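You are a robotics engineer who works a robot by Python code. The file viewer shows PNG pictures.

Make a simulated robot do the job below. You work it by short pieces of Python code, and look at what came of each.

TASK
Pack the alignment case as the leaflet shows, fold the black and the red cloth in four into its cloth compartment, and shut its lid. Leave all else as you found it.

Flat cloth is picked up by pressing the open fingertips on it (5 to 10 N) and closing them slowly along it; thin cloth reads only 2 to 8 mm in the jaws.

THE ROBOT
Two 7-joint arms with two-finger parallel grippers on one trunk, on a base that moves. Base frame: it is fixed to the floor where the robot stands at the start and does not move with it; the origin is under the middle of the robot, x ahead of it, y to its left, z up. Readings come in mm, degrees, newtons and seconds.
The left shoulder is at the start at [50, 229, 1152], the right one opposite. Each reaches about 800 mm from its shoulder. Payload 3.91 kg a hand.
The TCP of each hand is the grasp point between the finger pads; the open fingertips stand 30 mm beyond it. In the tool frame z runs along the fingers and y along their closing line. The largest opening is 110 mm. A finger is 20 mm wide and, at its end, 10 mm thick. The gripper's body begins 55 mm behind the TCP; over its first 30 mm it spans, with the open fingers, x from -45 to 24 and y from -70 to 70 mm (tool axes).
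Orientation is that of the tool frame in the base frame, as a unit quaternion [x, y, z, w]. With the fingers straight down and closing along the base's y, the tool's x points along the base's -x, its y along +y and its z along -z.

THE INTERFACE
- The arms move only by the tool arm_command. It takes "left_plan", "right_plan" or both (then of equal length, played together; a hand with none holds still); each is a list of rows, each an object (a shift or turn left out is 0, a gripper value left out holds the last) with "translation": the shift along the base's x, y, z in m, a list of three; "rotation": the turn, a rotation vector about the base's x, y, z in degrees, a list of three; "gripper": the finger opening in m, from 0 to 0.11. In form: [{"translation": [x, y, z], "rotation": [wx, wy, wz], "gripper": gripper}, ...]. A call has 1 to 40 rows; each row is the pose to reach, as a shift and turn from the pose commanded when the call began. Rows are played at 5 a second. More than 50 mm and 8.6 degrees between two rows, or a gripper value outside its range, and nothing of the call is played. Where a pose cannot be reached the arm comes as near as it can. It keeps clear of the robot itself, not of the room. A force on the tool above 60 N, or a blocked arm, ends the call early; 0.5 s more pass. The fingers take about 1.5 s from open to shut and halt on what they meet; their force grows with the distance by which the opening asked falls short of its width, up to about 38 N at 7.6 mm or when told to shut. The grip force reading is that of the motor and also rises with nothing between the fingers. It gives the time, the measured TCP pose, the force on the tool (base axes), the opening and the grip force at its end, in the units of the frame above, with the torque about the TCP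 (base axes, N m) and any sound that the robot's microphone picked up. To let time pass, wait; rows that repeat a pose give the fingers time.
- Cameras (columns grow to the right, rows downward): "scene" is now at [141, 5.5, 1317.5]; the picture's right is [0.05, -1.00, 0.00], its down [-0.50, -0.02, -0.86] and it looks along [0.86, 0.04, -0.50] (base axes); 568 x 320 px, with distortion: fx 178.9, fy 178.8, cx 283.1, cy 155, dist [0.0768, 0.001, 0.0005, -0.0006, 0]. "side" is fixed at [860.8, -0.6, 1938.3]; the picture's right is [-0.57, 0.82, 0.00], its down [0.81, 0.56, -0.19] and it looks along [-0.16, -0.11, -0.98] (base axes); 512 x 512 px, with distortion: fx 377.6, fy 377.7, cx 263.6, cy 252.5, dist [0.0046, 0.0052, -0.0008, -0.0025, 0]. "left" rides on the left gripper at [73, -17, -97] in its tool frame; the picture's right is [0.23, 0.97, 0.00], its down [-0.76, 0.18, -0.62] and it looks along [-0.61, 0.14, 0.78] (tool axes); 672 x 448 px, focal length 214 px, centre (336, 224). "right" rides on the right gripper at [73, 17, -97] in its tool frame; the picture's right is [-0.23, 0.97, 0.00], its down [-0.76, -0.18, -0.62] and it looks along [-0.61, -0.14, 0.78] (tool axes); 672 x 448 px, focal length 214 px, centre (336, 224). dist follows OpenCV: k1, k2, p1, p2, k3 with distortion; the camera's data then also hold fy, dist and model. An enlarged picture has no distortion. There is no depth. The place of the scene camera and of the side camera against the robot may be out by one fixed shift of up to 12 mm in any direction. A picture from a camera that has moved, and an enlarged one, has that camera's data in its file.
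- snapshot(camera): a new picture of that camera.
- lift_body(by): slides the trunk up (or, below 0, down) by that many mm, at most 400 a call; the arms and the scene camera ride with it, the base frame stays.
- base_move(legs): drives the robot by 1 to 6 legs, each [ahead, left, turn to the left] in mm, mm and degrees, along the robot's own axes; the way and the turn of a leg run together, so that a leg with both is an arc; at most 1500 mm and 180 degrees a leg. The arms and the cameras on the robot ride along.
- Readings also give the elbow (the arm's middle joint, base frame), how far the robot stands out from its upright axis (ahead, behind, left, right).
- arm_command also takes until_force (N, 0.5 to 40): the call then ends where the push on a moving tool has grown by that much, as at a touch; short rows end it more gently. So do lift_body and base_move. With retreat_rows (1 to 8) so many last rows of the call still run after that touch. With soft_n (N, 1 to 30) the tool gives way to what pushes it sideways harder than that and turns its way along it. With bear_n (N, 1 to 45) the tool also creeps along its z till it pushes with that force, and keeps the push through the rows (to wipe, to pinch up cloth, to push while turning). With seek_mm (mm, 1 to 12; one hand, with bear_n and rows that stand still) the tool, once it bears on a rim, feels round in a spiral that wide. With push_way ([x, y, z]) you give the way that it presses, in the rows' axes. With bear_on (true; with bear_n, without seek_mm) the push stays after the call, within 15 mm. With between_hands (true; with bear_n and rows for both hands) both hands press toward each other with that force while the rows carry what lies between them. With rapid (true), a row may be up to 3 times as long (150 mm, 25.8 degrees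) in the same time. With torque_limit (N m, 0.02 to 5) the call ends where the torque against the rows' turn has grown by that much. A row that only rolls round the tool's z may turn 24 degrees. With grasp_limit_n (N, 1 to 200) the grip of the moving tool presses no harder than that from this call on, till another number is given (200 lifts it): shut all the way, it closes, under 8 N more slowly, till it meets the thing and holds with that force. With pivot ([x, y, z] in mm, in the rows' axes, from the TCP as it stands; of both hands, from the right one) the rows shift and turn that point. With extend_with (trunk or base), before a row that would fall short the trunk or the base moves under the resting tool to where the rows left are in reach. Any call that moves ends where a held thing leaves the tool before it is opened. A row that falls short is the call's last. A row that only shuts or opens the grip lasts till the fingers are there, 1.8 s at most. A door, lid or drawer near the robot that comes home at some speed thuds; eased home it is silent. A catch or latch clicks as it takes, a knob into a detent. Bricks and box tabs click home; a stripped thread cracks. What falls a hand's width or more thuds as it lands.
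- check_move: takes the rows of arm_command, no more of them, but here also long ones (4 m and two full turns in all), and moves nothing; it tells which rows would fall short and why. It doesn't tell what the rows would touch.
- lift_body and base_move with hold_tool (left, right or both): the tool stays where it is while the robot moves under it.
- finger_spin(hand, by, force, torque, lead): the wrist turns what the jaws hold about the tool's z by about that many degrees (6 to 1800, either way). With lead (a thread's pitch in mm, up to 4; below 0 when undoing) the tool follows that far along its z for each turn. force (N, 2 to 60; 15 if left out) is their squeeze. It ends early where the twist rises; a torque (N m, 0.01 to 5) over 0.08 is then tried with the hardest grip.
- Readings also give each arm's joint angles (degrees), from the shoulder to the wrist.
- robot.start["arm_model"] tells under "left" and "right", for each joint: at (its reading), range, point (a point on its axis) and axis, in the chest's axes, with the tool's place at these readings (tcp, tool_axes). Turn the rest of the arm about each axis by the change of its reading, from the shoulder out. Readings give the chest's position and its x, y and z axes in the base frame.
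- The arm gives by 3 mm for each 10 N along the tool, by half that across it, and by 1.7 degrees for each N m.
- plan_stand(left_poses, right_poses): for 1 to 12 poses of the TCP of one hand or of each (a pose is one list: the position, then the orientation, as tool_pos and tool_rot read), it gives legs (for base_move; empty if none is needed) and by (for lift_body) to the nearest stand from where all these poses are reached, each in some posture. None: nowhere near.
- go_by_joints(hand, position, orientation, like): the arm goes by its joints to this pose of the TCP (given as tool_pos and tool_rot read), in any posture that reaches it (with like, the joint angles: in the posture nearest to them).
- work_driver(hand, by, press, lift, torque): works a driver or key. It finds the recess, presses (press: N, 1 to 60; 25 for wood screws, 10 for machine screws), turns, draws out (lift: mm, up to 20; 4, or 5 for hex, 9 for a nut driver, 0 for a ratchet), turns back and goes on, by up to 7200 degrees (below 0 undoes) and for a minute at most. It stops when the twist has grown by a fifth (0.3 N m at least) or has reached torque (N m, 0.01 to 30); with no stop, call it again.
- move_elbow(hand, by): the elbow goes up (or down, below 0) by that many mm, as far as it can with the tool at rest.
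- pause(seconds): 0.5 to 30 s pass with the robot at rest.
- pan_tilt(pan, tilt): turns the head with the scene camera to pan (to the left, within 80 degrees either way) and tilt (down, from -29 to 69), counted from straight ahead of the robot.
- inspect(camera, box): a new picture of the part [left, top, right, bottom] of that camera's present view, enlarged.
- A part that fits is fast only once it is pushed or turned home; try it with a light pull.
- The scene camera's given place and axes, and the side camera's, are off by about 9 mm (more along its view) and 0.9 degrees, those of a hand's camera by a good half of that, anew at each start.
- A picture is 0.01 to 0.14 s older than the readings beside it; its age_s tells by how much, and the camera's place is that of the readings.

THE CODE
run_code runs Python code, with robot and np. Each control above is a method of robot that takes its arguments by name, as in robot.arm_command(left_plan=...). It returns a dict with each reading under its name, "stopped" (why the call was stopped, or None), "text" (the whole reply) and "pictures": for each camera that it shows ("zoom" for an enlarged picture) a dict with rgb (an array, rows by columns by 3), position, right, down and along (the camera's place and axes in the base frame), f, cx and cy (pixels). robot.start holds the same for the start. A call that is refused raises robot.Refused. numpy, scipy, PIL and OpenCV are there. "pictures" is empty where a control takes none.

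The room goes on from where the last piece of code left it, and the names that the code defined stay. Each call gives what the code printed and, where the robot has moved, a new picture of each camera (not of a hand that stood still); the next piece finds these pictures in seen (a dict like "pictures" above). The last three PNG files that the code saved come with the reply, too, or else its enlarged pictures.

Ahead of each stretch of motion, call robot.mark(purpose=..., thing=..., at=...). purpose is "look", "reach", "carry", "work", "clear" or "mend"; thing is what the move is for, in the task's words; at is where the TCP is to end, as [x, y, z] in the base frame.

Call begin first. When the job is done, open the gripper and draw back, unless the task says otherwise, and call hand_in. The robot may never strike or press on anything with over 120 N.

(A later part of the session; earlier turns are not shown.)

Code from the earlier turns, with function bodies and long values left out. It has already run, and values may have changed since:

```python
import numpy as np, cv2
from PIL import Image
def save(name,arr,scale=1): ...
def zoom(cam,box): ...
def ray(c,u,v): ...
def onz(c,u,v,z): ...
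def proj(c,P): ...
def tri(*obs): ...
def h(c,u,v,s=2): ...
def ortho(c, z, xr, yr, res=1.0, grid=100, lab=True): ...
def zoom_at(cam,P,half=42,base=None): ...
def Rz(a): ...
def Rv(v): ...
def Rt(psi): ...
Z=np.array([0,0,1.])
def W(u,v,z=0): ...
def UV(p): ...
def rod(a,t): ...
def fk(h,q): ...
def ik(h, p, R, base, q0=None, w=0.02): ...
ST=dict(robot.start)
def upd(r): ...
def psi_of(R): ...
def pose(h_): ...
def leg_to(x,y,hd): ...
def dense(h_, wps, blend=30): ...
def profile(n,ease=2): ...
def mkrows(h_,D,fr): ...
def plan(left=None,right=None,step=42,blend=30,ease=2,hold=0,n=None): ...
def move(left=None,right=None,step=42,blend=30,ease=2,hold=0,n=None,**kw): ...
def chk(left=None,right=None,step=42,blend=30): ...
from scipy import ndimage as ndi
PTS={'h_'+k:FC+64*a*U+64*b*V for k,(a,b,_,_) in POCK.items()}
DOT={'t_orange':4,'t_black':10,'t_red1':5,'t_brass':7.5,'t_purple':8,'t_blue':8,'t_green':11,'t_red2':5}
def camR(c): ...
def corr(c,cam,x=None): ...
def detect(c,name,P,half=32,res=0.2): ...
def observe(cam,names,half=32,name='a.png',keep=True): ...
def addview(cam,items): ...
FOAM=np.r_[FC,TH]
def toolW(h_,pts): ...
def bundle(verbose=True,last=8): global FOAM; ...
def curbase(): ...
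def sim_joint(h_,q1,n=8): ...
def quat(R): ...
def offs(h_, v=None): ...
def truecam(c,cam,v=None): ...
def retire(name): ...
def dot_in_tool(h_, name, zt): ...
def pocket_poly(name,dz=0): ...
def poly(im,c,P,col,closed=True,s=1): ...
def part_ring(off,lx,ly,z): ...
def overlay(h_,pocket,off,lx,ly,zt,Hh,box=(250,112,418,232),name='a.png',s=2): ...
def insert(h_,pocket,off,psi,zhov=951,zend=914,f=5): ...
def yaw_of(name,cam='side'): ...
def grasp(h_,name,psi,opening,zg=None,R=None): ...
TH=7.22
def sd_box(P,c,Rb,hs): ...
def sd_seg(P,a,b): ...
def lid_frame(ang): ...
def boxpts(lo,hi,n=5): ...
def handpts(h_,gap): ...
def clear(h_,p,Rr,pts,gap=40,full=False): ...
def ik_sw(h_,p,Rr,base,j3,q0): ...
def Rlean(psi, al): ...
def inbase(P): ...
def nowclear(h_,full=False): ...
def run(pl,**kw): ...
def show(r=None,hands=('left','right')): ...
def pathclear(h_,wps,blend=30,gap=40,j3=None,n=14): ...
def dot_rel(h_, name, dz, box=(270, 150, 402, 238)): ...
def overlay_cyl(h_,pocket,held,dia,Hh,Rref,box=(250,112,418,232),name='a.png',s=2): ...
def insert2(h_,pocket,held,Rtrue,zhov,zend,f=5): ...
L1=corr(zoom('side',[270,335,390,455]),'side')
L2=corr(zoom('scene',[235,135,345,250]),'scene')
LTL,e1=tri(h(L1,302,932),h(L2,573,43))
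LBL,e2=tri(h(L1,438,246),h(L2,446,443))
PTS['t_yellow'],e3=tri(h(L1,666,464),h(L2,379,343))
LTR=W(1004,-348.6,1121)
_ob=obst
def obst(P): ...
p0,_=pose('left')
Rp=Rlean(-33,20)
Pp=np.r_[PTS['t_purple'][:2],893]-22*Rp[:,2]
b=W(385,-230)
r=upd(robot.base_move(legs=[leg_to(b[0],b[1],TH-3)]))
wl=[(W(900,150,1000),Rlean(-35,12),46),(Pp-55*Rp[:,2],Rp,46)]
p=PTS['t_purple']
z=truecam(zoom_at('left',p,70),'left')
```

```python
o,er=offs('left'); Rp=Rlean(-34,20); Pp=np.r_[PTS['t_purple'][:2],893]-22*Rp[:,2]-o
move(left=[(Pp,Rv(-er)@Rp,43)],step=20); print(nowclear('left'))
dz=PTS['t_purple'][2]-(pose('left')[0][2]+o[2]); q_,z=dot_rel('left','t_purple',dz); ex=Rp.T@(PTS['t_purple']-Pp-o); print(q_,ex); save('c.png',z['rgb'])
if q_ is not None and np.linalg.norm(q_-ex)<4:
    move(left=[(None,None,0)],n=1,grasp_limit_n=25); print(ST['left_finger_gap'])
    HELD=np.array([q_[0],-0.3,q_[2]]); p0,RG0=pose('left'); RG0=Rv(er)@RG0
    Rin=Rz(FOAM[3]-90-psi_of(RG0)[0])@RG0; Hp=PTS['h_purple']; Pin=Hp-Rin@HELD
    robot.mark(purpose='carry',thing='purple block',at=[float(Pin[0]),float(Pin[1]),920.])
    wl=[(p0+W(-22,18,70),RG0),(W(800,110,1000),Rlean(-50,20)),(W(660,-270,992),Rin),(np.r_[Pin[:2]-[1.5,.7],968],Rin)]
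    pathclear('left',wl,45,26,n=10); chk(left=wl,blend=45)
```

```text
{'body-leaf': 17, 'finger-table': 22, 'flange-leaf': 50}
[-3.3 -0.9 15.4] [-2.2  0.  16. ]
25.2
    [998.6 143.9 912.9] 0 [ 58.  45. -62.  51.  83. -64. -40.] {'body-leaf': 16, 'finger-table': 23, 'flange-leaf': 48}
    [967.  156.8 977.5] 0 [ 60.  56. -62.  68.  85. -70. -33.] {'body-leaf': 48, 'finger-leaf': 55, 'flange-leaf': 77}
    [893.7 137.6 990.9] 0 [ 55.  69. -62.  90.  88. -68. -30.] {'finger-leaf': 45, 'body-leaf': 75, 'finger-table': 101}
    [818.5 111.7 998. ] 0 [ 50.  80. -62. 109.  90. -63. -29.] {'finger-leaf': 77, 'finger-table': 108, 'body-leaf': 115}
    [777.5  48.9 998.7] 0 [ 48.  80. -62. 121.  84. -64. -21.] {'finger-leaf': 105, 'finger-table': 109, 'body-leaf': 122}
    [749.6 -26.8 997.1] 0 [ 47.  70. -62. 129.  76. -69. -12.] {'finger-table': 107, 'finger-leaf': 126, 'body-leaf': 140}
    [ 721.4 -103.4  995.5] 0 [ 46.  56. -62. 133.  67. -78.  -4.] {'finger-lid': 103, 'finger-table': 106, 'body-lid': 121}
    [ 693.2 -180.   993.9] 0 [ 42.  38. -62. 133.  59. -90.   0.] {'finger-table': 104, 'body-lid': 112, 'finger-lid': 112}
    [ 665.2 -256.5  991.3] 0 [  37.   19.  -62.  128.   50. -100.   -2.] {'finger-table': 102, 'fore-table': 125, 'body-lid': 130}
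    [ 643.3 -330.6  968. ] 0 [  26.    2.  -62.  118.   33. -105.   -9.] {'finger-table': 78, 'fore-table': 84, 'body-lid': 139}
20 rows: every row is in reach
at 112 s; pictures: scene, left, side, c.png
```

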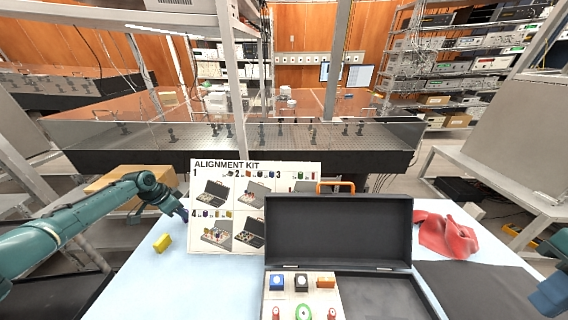

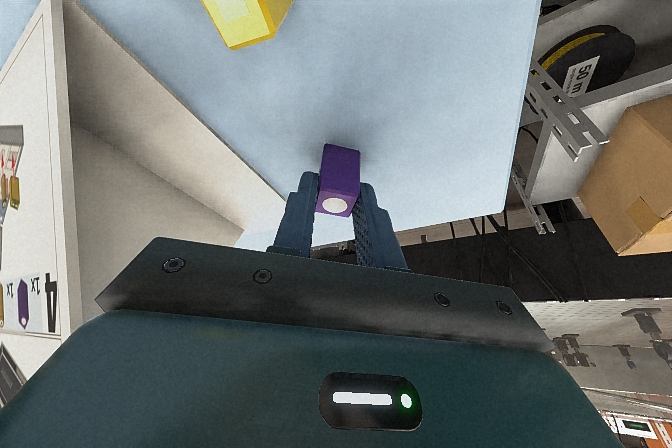

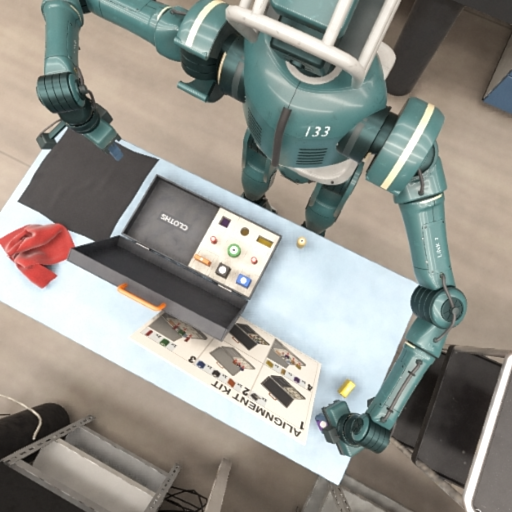

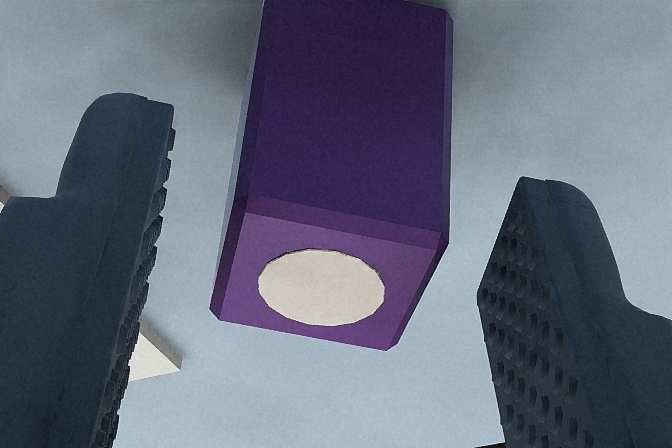

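```python
move(left=wl,blend=45); show(hands=['left'])
observe('left',['h_purple','h_brass','h_yellow'],half=28,name='b.png'); bundle(False,1); print(offs('left'))
def overlay_box(h_,pocket,held,lx,ly,Hh,Rref,box=(250,112,418,232),name='a.png',s=2,ch=1.5):
    z=zoom(h_,box); c=corr(z,h_); im=np.array(Image.fromarray((255*(z['rgb']/255)**.75).astype(np.uint8)).resize((672*s,448*s),Image.LANCZOS))
    ey=np.array([0,1.,0]); ez=Rref.T@Z; ez=ez-ey*ez[1]; ez/=np.linalg.norm(ez); ex=np.cross(ez,ey)
    oc=[(lx/2,ly/2-ch),(lx/2-ch,ly/2),(-lx/2+ch,ly/2),(-lx/2,ly/2-ch),(-lx/2,-ly/2+ch),(-lx/2+ch,-ly/2),(lx/2-ch,-ly/2),(lx/2,-ly/2+ch)]
    for dz_,col in((-ch,(0,255,0)),(-Hh+ch,(0,255,255))):
        poly(im,c,toolW(h_,[np.array(held)+a*ex+b*ey+dz_*ez for a,b in oc]),col,s=s)
    if pocket: poly(im,truecam(z,h_),pocket_poly(pocket),(255,0,255),s=s)
    save(name,im); return c
c=overlay_box('left','purple',HELD,25.6,25.6,42,RG0)
o,er=offs('left'); p,Rr=pose('left'); top=p+o+Rv(er)@Rr@HELD; print(top,PTS['h_purple'])
z=corr(zoom_at('side',top,42),'side'); save('c.png',ortho(z,top[2],(top[0]-25,top[0]+25),(top[1]-25,top[1]+25),0.1,5))
```

```text
t 116.6 base uv [ 382.9 -230.1] -2.6 chest z 1263.2
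  left pos [678.7, -246.9, 967.1] uv [ 642.3 -330.2] psi -82.5 tilt 20.0 F [-0.3, 0.3, -0.6] M [-0.01, -0.02, 0.02] gap 25.2 gf 21.6 
     q [51.9, 10.6, -82.7, 117.9, 51.1, -86.4, 12.4] elb [ 688.1   22.8 1074.8]
   left h_brass [-2.9 -1.1  0. ]
left 116.6 [2.27, 0.96, 0.06, 0.04, -0.1, 0.04] res [0.0]
(array([2.5, 1. , 0. ]), array([ 0. , -0.1,  0. ]))
[ 682.  -254.2  953.8] [ 681.7 -254.8  886. ]
at 117 s; pictures: scene, left, side, b.png, a.png, c.png
```

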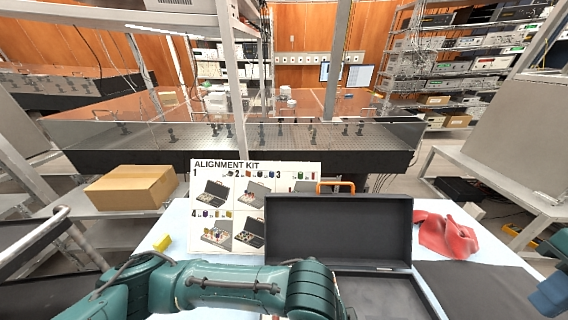

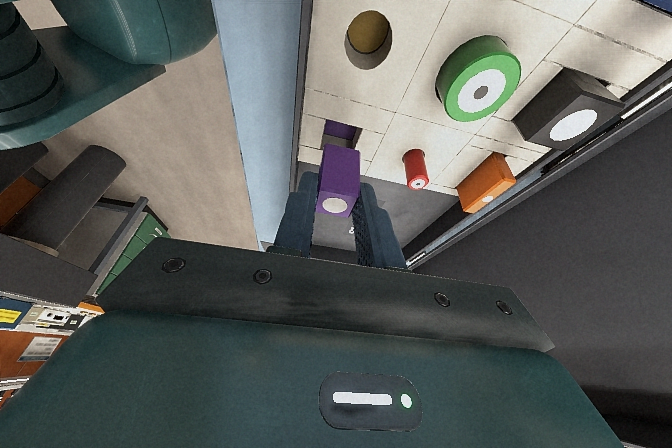

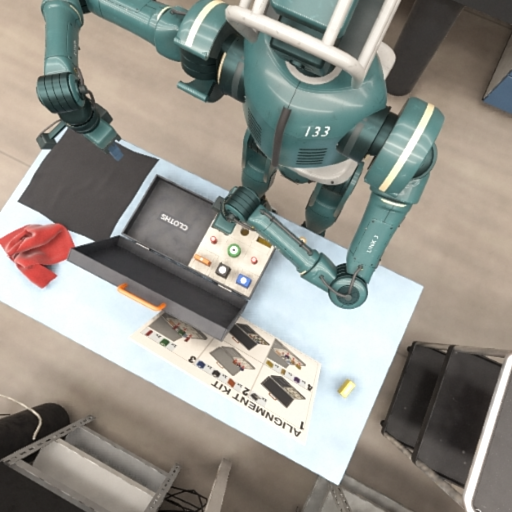

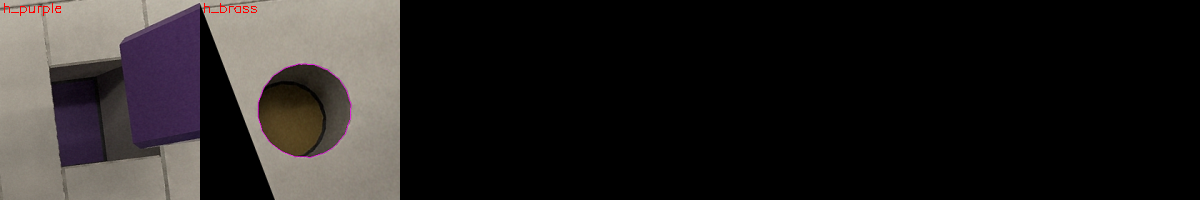

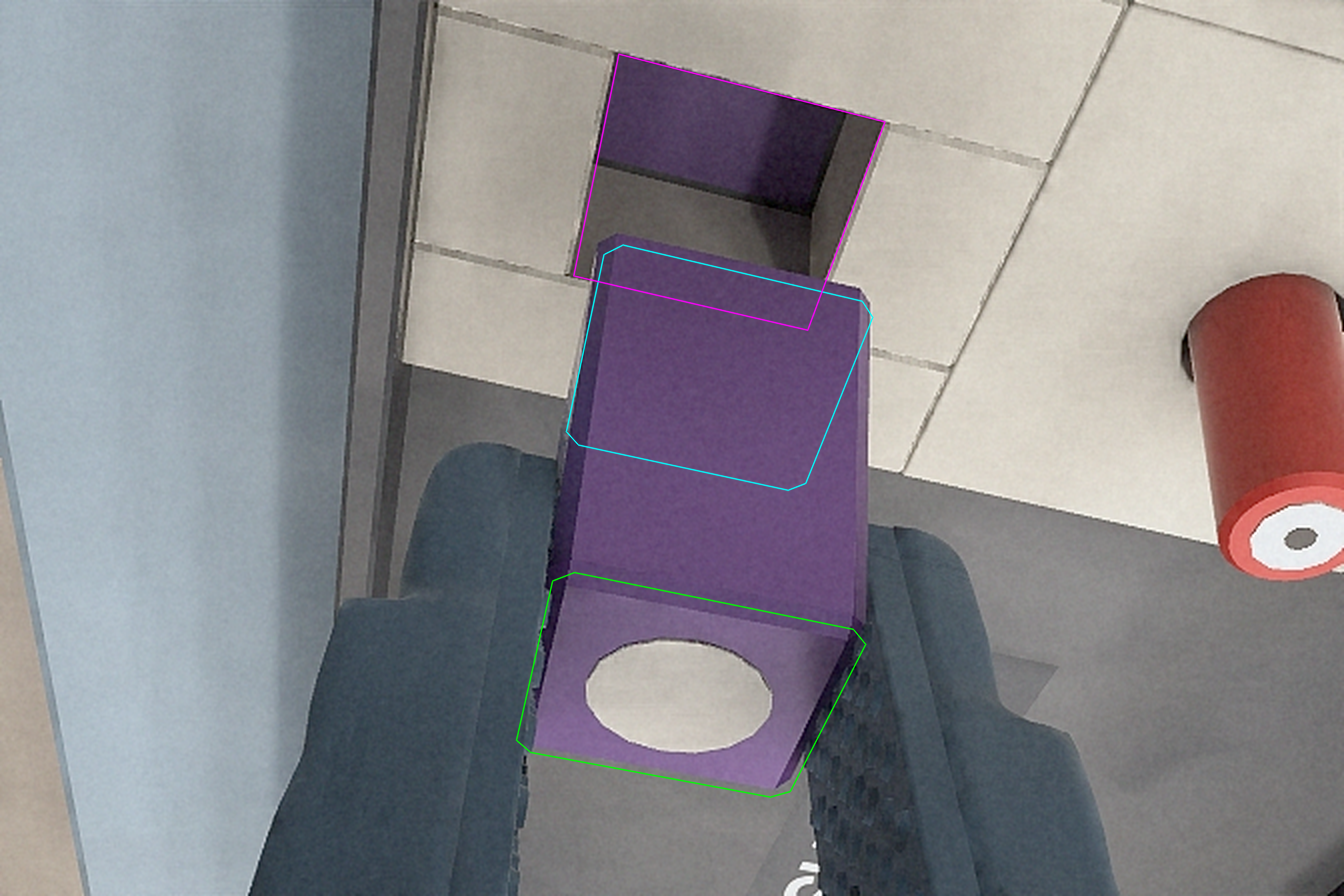

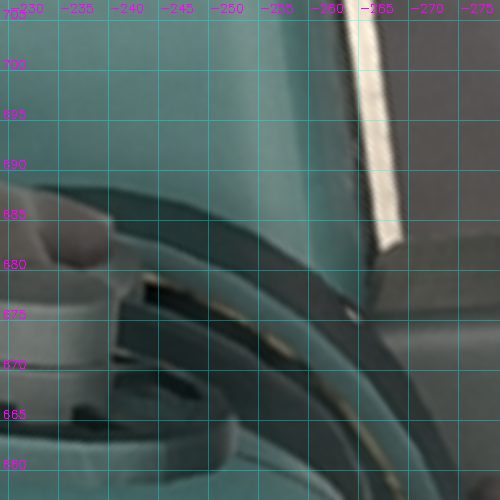

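```python
Pp=insert2('left','purple',HELD+[0.6,-0.3,0],Rin,948,913)
z=zoom('left',(250,112,418,232)); save('a.png',z['rgb'],1.5)
```

```text
shift [ 0.2 -1.1]
STOPPED: stopped in row 8 (left hand): the force on the tool changed by as much as was asked; the commanded pose now li
t 119.6 base uv [ 382.9 -230.1] -2.6 chest z 1263.1
  left pos [678.9, -248.1, 922.1] uv [ 642.3 -331.5] psi -83.1 tilt 20.1 F [-0.3, 0.4, 0.8] M [-0.02, -0.05, 0.03] gap 25.2 gf 21.3 
     q [48.3, 11.8, -86.4, 113.6, 46.7, -80.6, 9.0] elb [ 674.9   29.4 1059. ]
at 120 s; pictures: scene, left, side, a.png
```

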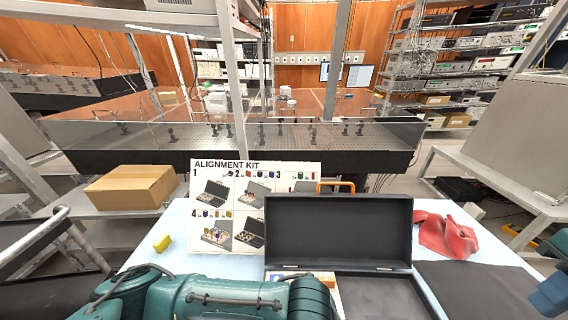

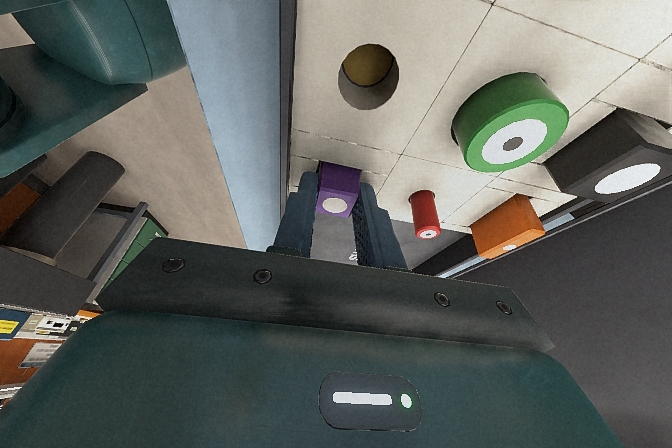

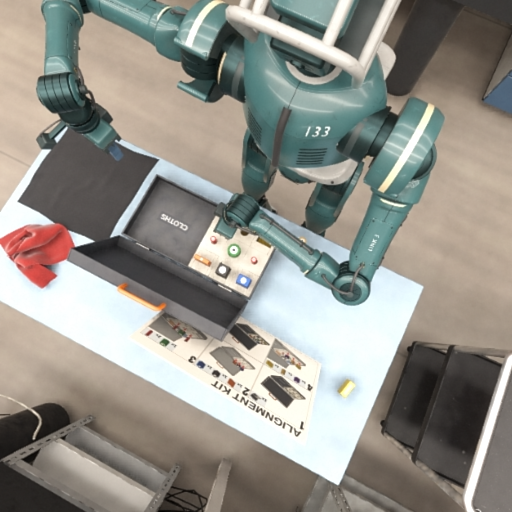

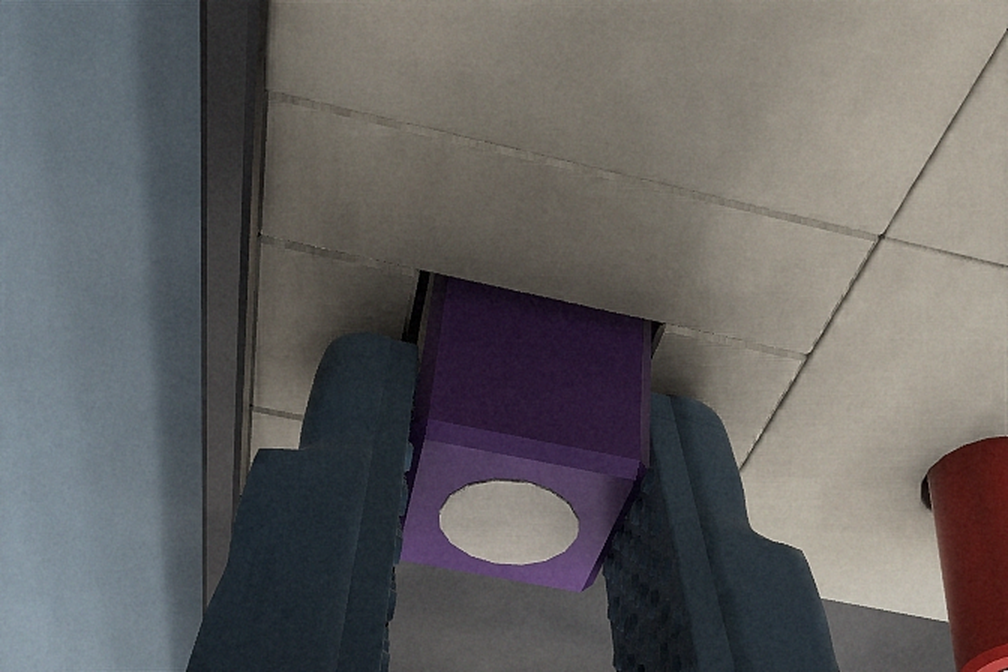

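```python
p0,Rr0=pose('left')
robot.mark(purpose='clear',thing='purple block',at=[float(p0[0]),float(p0[1]),975.])
move(left=[(None,None,37)],n=1)
P=PTS['t_brass'].copy()
robot.mark(purpose='reach',thing='brass cylinder',at=[float(P[0]),float(P[1]),916.])
wl=[(p0+W(0,8,52),Rr0,38),(np.r_[P[:2]+[5,-45],972],-80,44),(np.r_[P[:2]-[2,1],960],-78,44)]
chk(left=wl)
move(left=wl,blend=30); show(hands=['left'])
observe('left',['t_brass','h_yellow'],name='b.png'); bundle(False,1); print(offs('left'))
HELD=grasp('left','brass',-78,41,zg=916)
if HELD is not None:
    p0,RG0=pose('left'); Hp=PTS['h_brass']; Rin=Rz(FOAM[3]-90+78)@RG0
    robot.mark(purpose='carry',thing='brass cylinder',at=[float(Hp[0]),float(Hp[1]),923.])
    move(left=[(p0+[0,-3,56],RG0),(np.r_[Hp[:2]+[-10,30],974],Rin),(np.r_[Hp[:2]-[2.5,1],966],Rin)],blend=30); show(hands=['left'])
    observe('left',['h_yellow'],half=30,name='b.png'); bundle(False,1); print(offs('left'))
    c=overlay_cyl('left','brass',[HELD[0],-.3,HELD[2]],23.6,49,RG0)
```

```text
9 rows: left hand would fall short: row 9 (row 9: joint 4 at its end (1 is at the shoulder); short by 6.0 mm and 0.0 degrees; the last pose is in reach with the trunk moved by -250.0 mm; with extend_with the robot looks for a place from which the rows are in reach)
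['left hand out of reach, approached as far as the arm can: row 9 (row 9: joint 4 at its end (1 is at the shoulder); short by 6.0 mm and 0.0 degrees)']
t 122.3 base uv [ 382.9 -230.2] -2.6 chest z 1262.1
  left pos [609.6, -48.0, 960.3] uv [ 598.7 -124.2] psi -78.0 tilt 0.5 F [-0.4, 0.1, 0.0] M [-0.01, -0.05, 0.01] gap 43.1 gf 0.1 
     q [57.2, 39.3, -91.8, 143.8, 57.1, -97.2, 20.3] elb [ 663.5  167.9 1124.8]
   left t_brass [-2.   0.2  0. ]
   left h_yellow [-1.7 -0.7  0. ]
left 122.3 [1.74, -0.54, -0.71, 0.07, -0.04, 0.09] res [0.0, 0.0]
(array([ 1.9, -0.4, -0.8]), array([ 0.1, -0. ,  0.1]))
before closing [ 0.  -0.3  9.8]
gap 23.0 21.8
in hand [ 0.1 -0.6  9.8]
t 126.9 base uv [ 382.9 -230.1] -2.6 chest z 1262.1
  left pos [671.4, -193.4, 965.9] uv [ 641.8 -276.2] psi -82.8 tilt 0.3 F [-0.4, 0.1, -1.0] M [-0.01, -0.05, 0.01] gap 23.0 gf 21.6 
     q [60.7, 9.1, -88.1, 117.1, 62.4, -100.0, 17.6] elb [ 714.4   13.4 1112.1]
   left h_yellow [-1.7  0.1  0. ]
left 126.9 [1.27, -0.05, 0.13, -0.0, -0.07, 0.0] res [0.0]
(array([ 1.4, -0. ,  0.2]), array([-0. , -0.1,  0. ]))
at 127 s; pictures: scene, left, side, b.png, a.png
```

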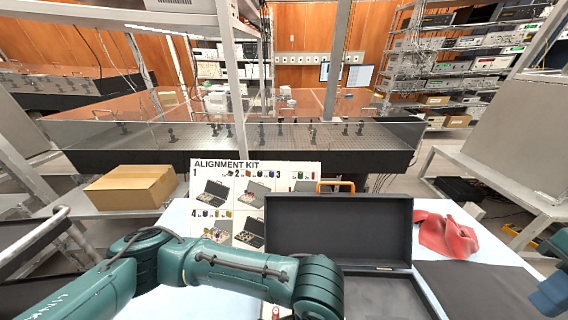

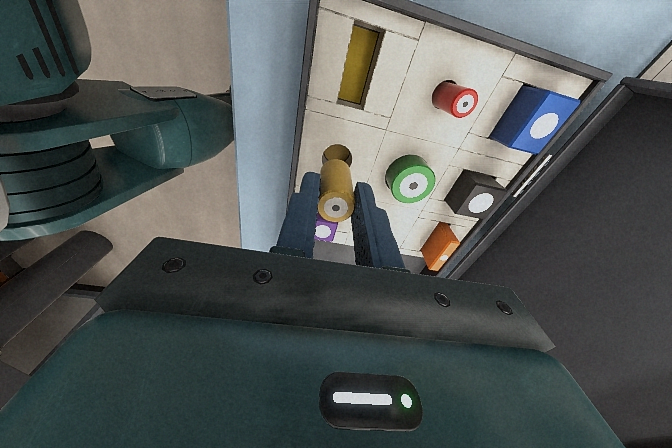

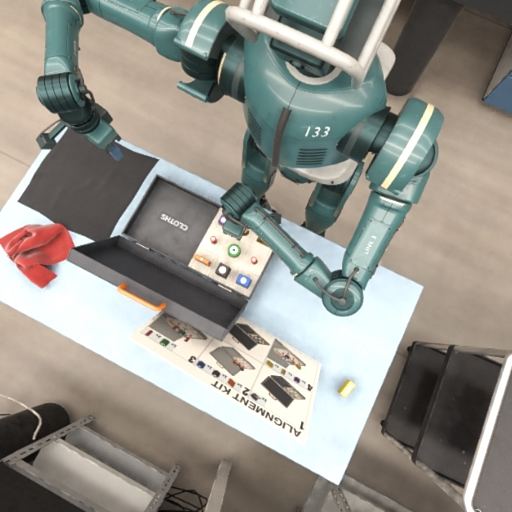

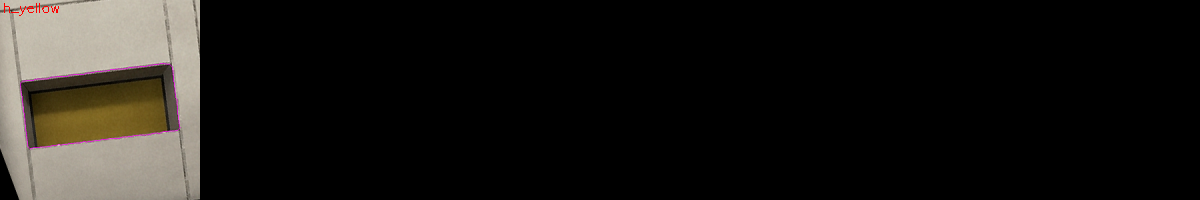

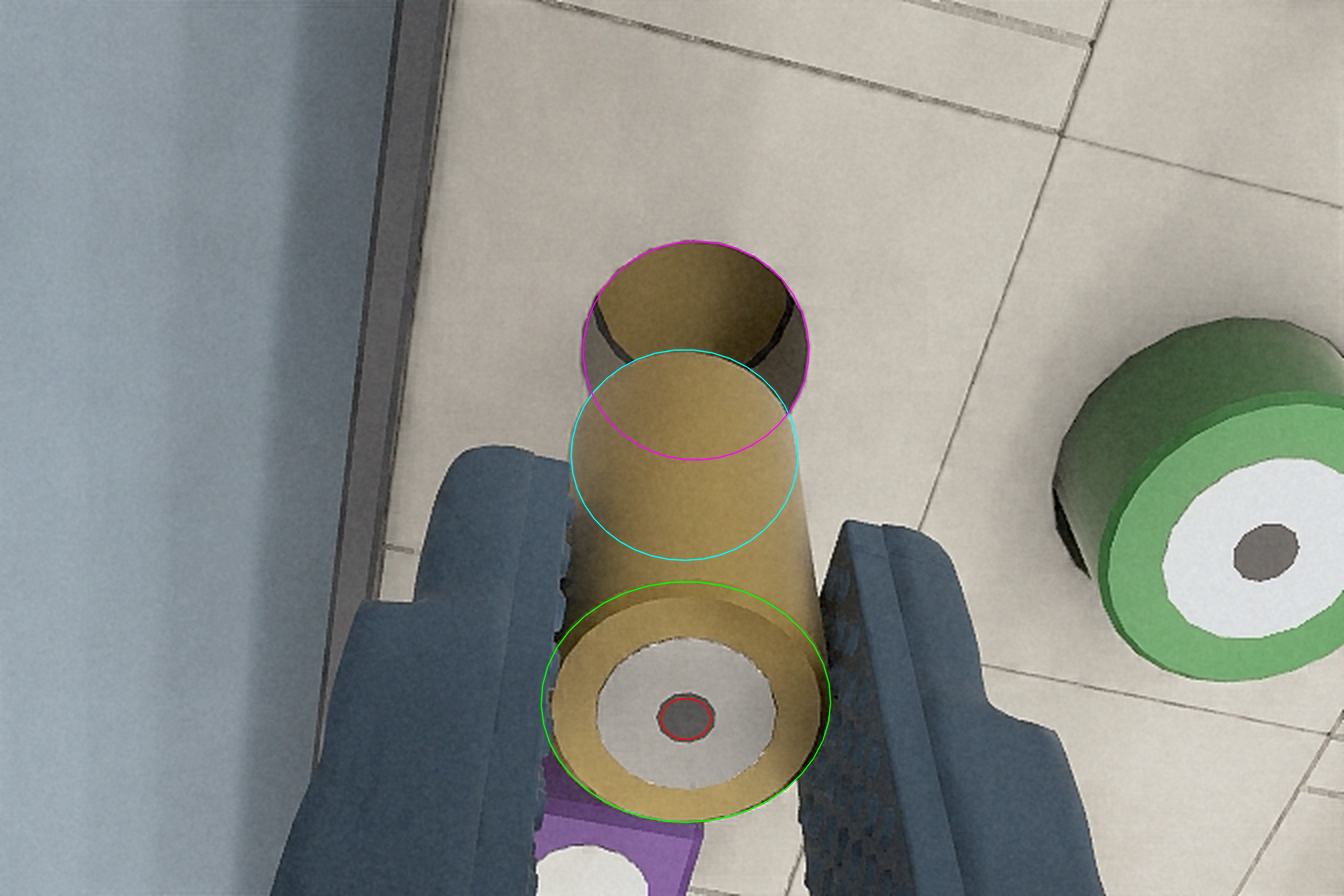

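```python
Pp=insert2('left','brass',[HELD[0],-.4,HELD[2]],Rin,950,915)
z=zoom('left',(250,112,418,232)); save('a.png',z['rgb'])
p0,Rr0=pose('left')
if p0[2]<927:
    robot.mark(purpose='clear',thing='brass cylinder',at=[float(p0[0]),float(p0[1]),975.])
    move(left=[(None,None,36)],n=1)
    P=PTS['t_yellow'].copy()
    robot.mark(purpose='reach',thing='yellow level',at=[float(P[0]),float(P[1]),912.])
    wl=[(p0+W(3,3,55),Rr0,36),(W(760,60,985),-35,40),(np.r_[P[:2]+[-30,-5],975],-8,40),(np.r_[P[:2]-[1.5,1.5],958],-6.3,40)]
    pathclear('left',wl,40,40,n=8)
    move(left=wl,blend=40); show(hands=['left']); print(nowclear('left'))
    z=corr(zoom_at('left',P,70),'left'); YZ=z; save('b.png',ortho(z,P[2],(P[0]-30,P[0]+30),(P[1]-30,P[1]+30),0.08,10)); print(P)
```

```text
shift [1.  2.2]
STOPPED: stopped in row 8 (left hand): the force on the tool changed by as much as was asked; the commanded pose now li
t 129.9 base uv [ 382.9 -230.2] -2.6 chest z 1262.3
  left pos [671.9, -191.5, 923.4] uv [ 642.5 -274.4] psi -82.9 tilt 0.4 F [-0.4, 0.0, 0.7] M [0.04, -0.07, 0.02] gap 23.0 gf 21.6 
     q [58.3, 10.0, -93.0, 113.5, 57.7, -94.8, 15.6] elb [ 707.1   18.3 1099. ]
    [ 642.4 -274.5  923.3] 0 [ 58.  10. -93. 113.  58. -95.  16.] {'finger-table': 35, 'body-table': 120, 'body-lid': 126}
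    [ 654.9 -244.1  978.9] 0 [ 71.  15. -93. 121.  70. -93.  23.] {'finger-table': 91, 'finger-lid': 134, 'body-lid': 137}
    [ 682.4 -164.5  980.5] 0 [ 73.  32. -93. 128.  71. -90.  24.] {'finger-table': 92, 'finger-lid': 109, 'body-lid': 110}
    [709.9 -85.  982.1] 0 [ 74.  49. -93. 130.  72. -85.  21.] {'finger-table': 94, 'finger-lid': 127, 'body-lid': 129}
    [737.4  -5.4 983.7] 0 [ 76.  64. -93. 127.  75. -81.  15.] {'finger-table': 96, 'finger-leaf': 128, 'body-leaf': 140}
    [772.5  69.1 983.7] 0 [ 77.  72. -93. 118.  79. -79.  10.] {'finger-table': 96, 'finger-leaf': 104, 'body-leaf': 121}
    [832.4 127.4 978.4] 0 [ 79.  70. -93. 100.  84. -77.  10.] {'finger-leaf': 79, 'body-leaf': 86, 'finger-table': 90}
    [898.7 162.4 958. ] 0 [ 78.  60. -93.  78.  87. -75.   8.] {'body-leaf': 45, 'finger-leaf': 49, 'finger-table': 70}
t 134.4 base uv [ 382.9 -230.1] -2.6 chest z 1262.1
  left pos [871.7, 274.0, 957.8] uv [899.2 162.3] psi -6.3 tilt 0.3 F [-0.6, -0.1, 0.0] M [0.01, -0.07, 0.01] gap 38.9 gf 0.1 
     q [61.4, 58.9, -68.3, 78.1, 76.8, -83.9, 6.3] elb [ 612.4  245.  1184.9]
{'body-leaf': 45, 'finger-leaf': 49, 'finger-table': 70}
[872.7 275.6 896.1]
at 134 s; pictures: scene, left, side, a.png, b.png
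```

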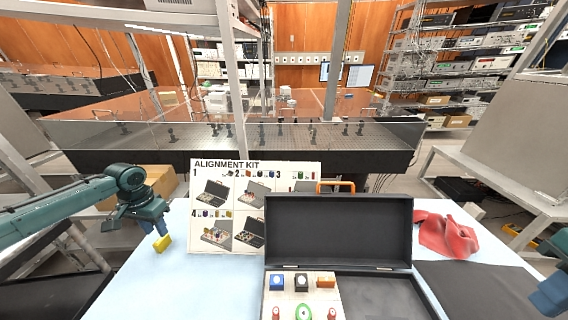

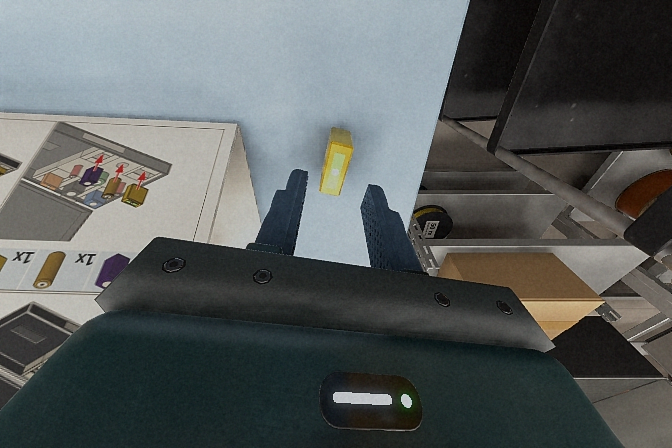

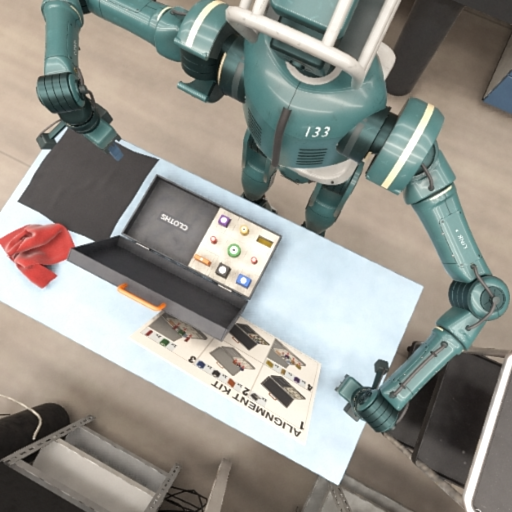

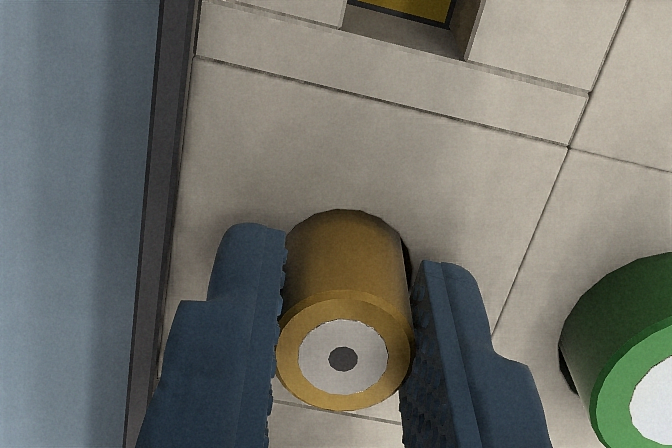

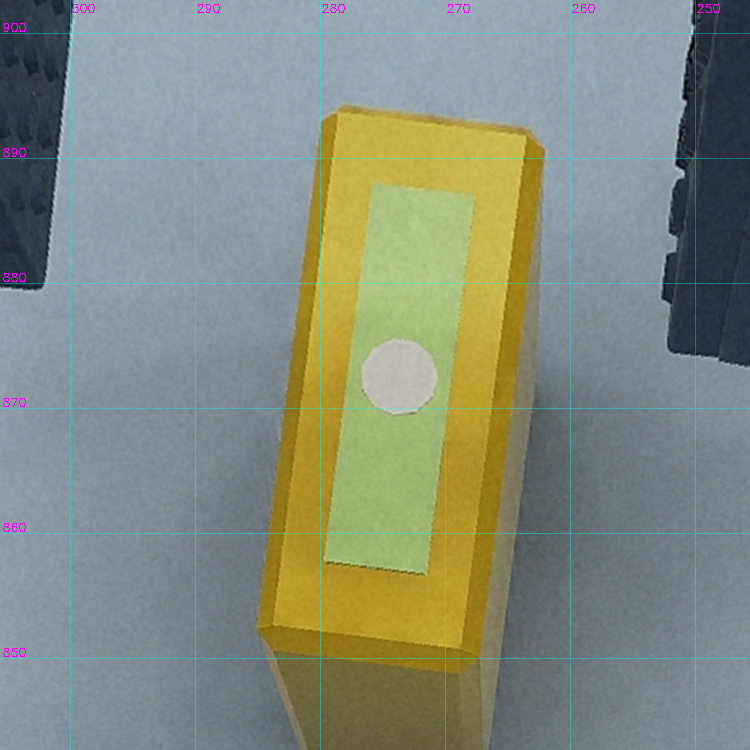

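```python
DOT['t_yellow']=3.05
P=np.array([872.4,273.7,912.])
move(left=[(P+[0,0,22],-7.4,38),(P,-7.4,36)],step=22); print(nowclear('left'))
zt=pose('left')[0][2]-896.0
c=overlay_box('left',None,[0,0,zt],44,18,39,pose('left')[1],name='c.png')
z=corr(zoom('left',[280,165,392,240]),'left'); p,Rr=pose('left'); im=ortho(z,896,(p[0]-25,p[0]+25),(p[1]-25,p[1]+25),.1,0).astype(float)
m=ndi.binary_opening((im[...,2]>0.85*im[...,1])&(im[...,0]>0.97*im[...,1])&(im.min(2)>70),iterations=8); lab,k=ndi.label(m)
cand=[(np.hypot(*(np.array(ndi.center_of_mass(lab==i))-250)),i) for i in range(1,k+1) if 1800<(lab==i).sum()<4200]; print(cand)
if cand:
    cy,cx=ndi.center_of_mass(lab==min(cand)[1]); HELD=Rr.T@(np.array([p[0]+25-cy*.1,p[1]+25-cx*.1,896])-p); print(HELD)
```

```text
{'body-leaf': 24, 'finger-table': 24, 'finger-leaf': 50}
[(np.float64(10.011228167381478), 1)]
[-0.8 -0.3 16. ]
at 136 s; pictures: scene, left, side, c.png
```

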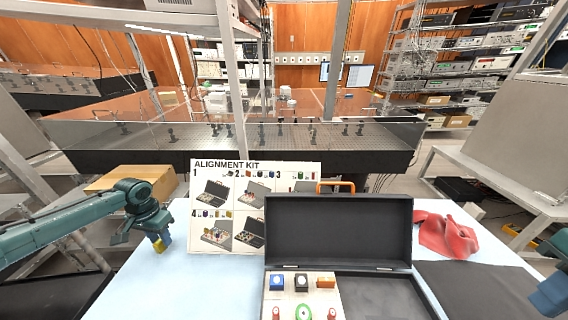

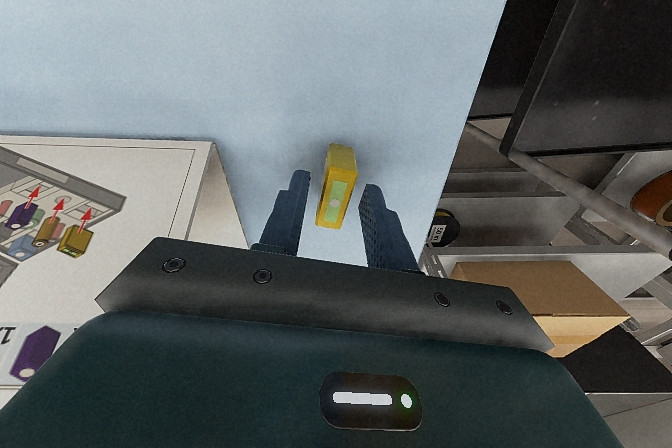

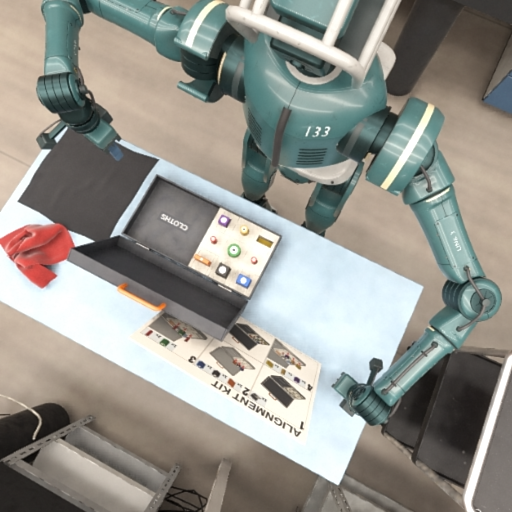

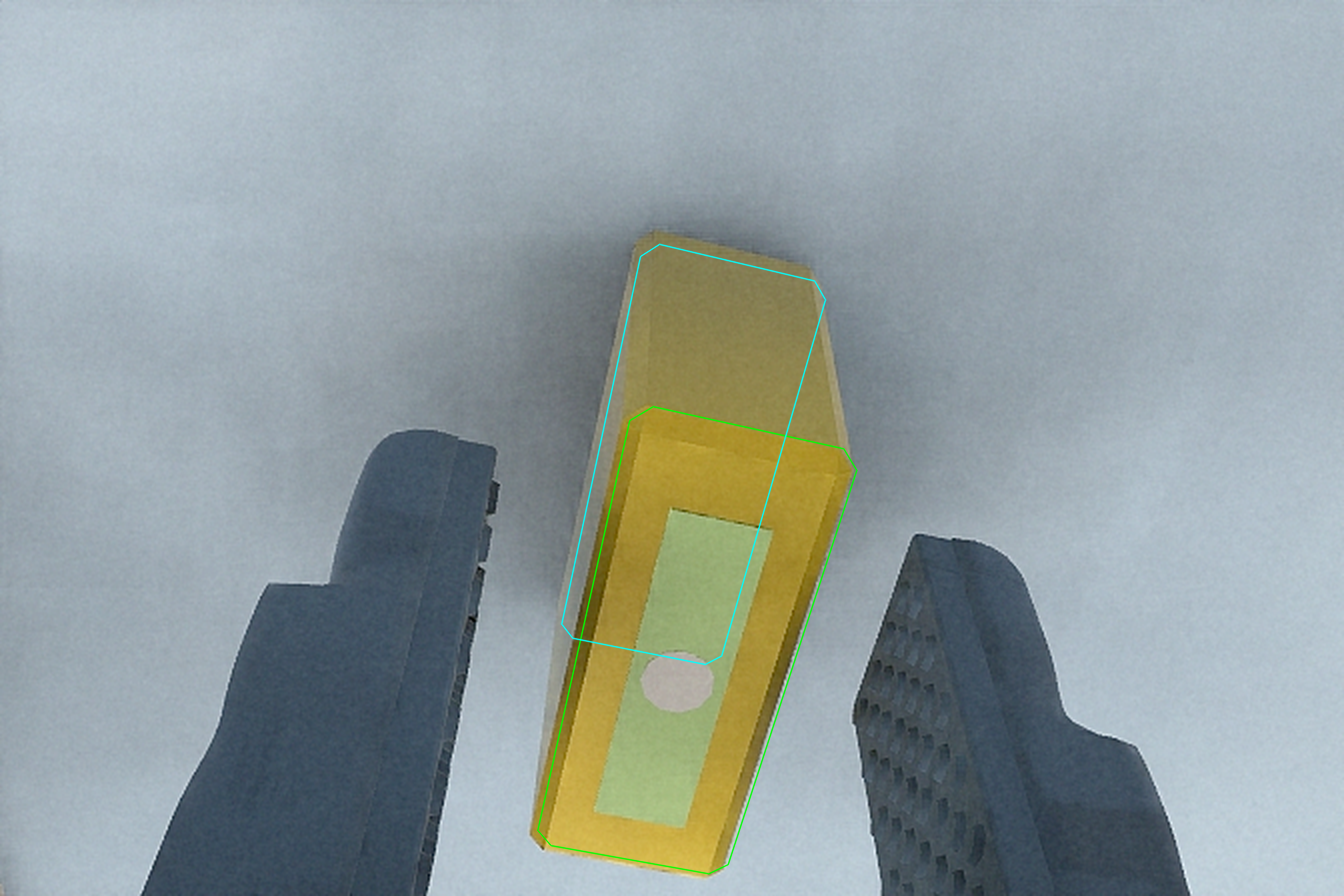

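```python
move(left=[(None,None,0)],n=1,grasp_limit_n=25); print(ST['left_finger_gap'])
HELD=np.array([1.2,-0.4,13.5]); p0,RG0=pose('left'); Hp=PTS['h_yellow']; Rin=Rz(FOAM[3]-90-psi_of(RG0)[0])@RG0; Pin=Hp-Rin@HELD
robot.mark(purpose='carry',thing='yellow level',at=[float(Pin[0]),float(Pin[1]),919.])
wl=[(p0+W(-8,0,55),RG0),(W(780,70,975),-35),(W(652,-170,975),Rin),(np.r_[Pin[:2]-[1.5,0],963],Rin)]
chk(left=wl,blend=35); move(left=wl,blend=35); show(hands=['left'])
PY=[]
z=corr(zoom('left',(250,100,418,212)),'left'); save('b.png',ortho(z,886,(Hp[0]-40,Hp[0]+40),(Hp[1]-40,Hp[1]+60),0.1,10)); print(Hp)
c=overlay_box('left','yellow',HELD,44,18,41.5,RG0)
```

```text
17.1
15 rows: every row is in reach
t 140.1 base uv [ 382.9 -230.1] -2.6 chest z 1262.3
  left pos [664.2, -129.3, 963.2] uv [ 642.7 -211.8] psi -82.6 tilt 0.2 F [-0.6, 0.2, -0.5] M [-0.01, -0.08, 0.01] gap 17.1 gf 22.5 
     q [58.7, 21.7, -86.8, 127.2, 61.1, -100.0, 14.8] elb [ 700.6   80.6 1110.2]
[ 665.4 -127.8  886.1]
at 140 s; pictures: scene, left, side, b.png, a.png
```

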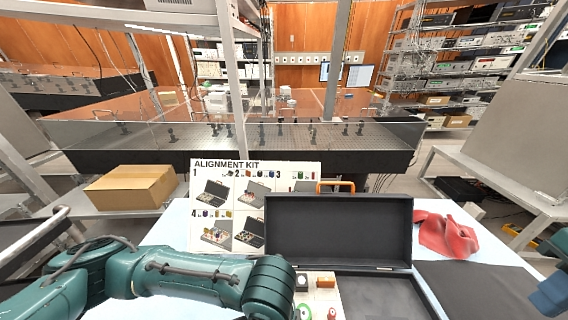

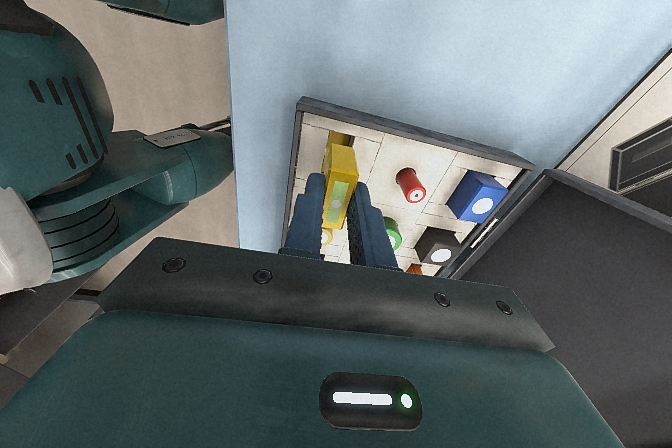

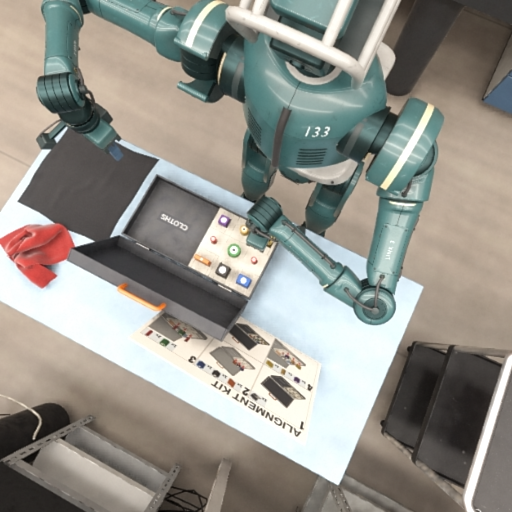

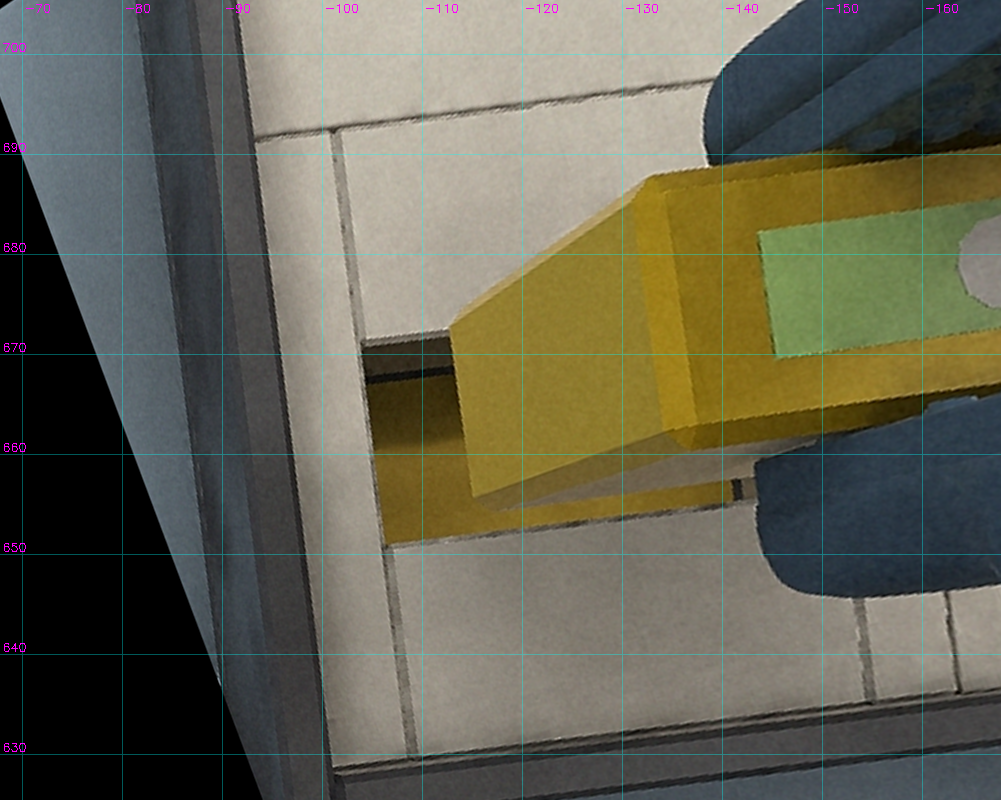

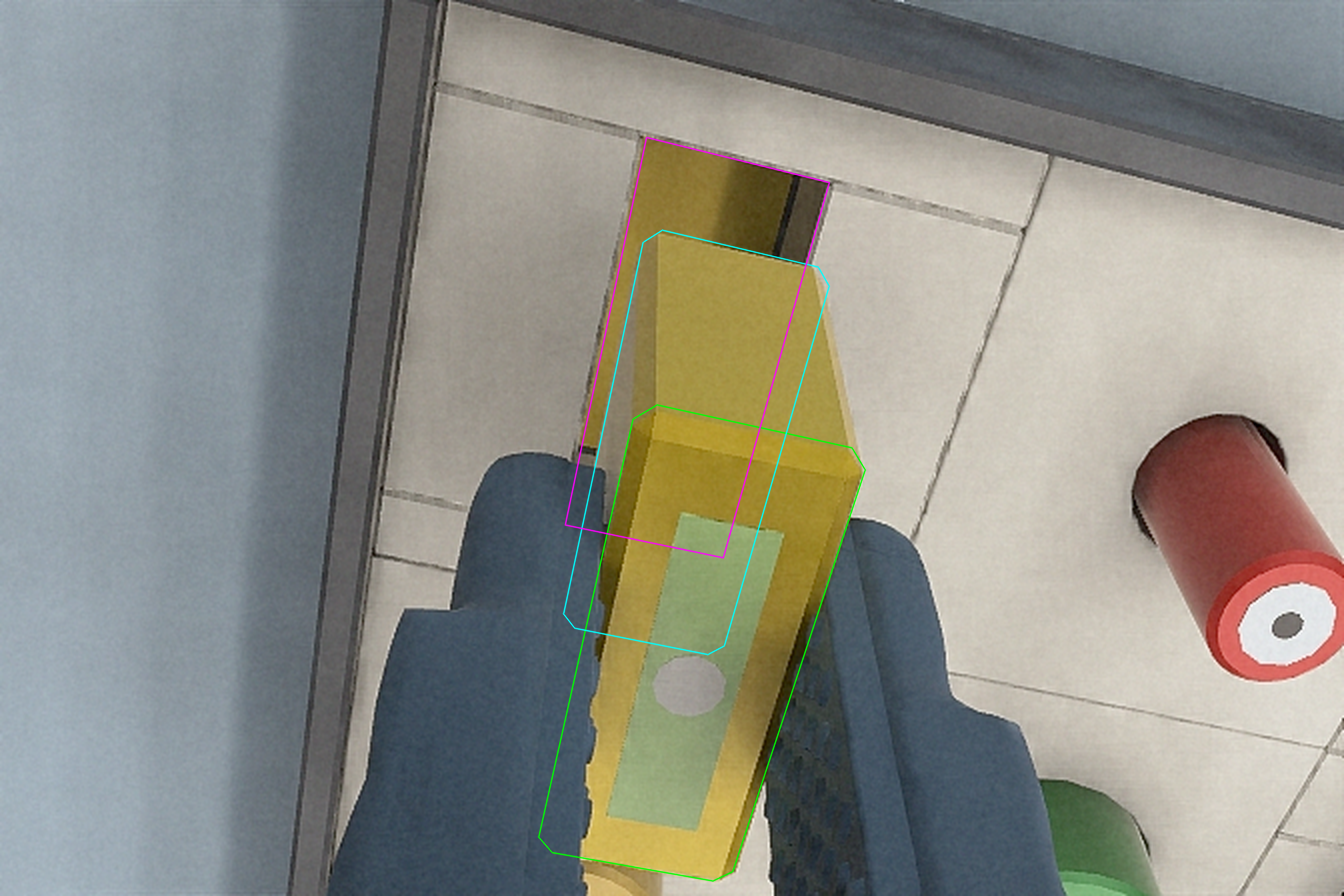

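```python
Pp=insert2('left','yellow',[0.9,-.7,13.5],Rin,946,912)
z=zoom('left',(250,112,418,232)); save('a.png',z['rgb'],1.5)
```

```text
shift [0.6 0.9]
STOPPED: stopped in row 7 (left hand): the force on the tool changed by as much as was asked; the commanded pose now li
t 142.9 base uv [ 382.9 -230.1] -2.6 chest z 1262.2
  left pos [664.9, -128.4, 920.9] uv [ 643.5 -210.9] psi -83.1 tilt 0.5 F [-0.9, 0.2, 0.8] M [-0.01, -0.09, 0.01] gap 17.1 gf 22.3 
     q [55.2, 22.8, -90.8, 123.1, 55.5, -94.9, 11.2] elb [ 688.5   87.1 1095. ]
at 143 s; pictures: scene, left, side, a.png
```

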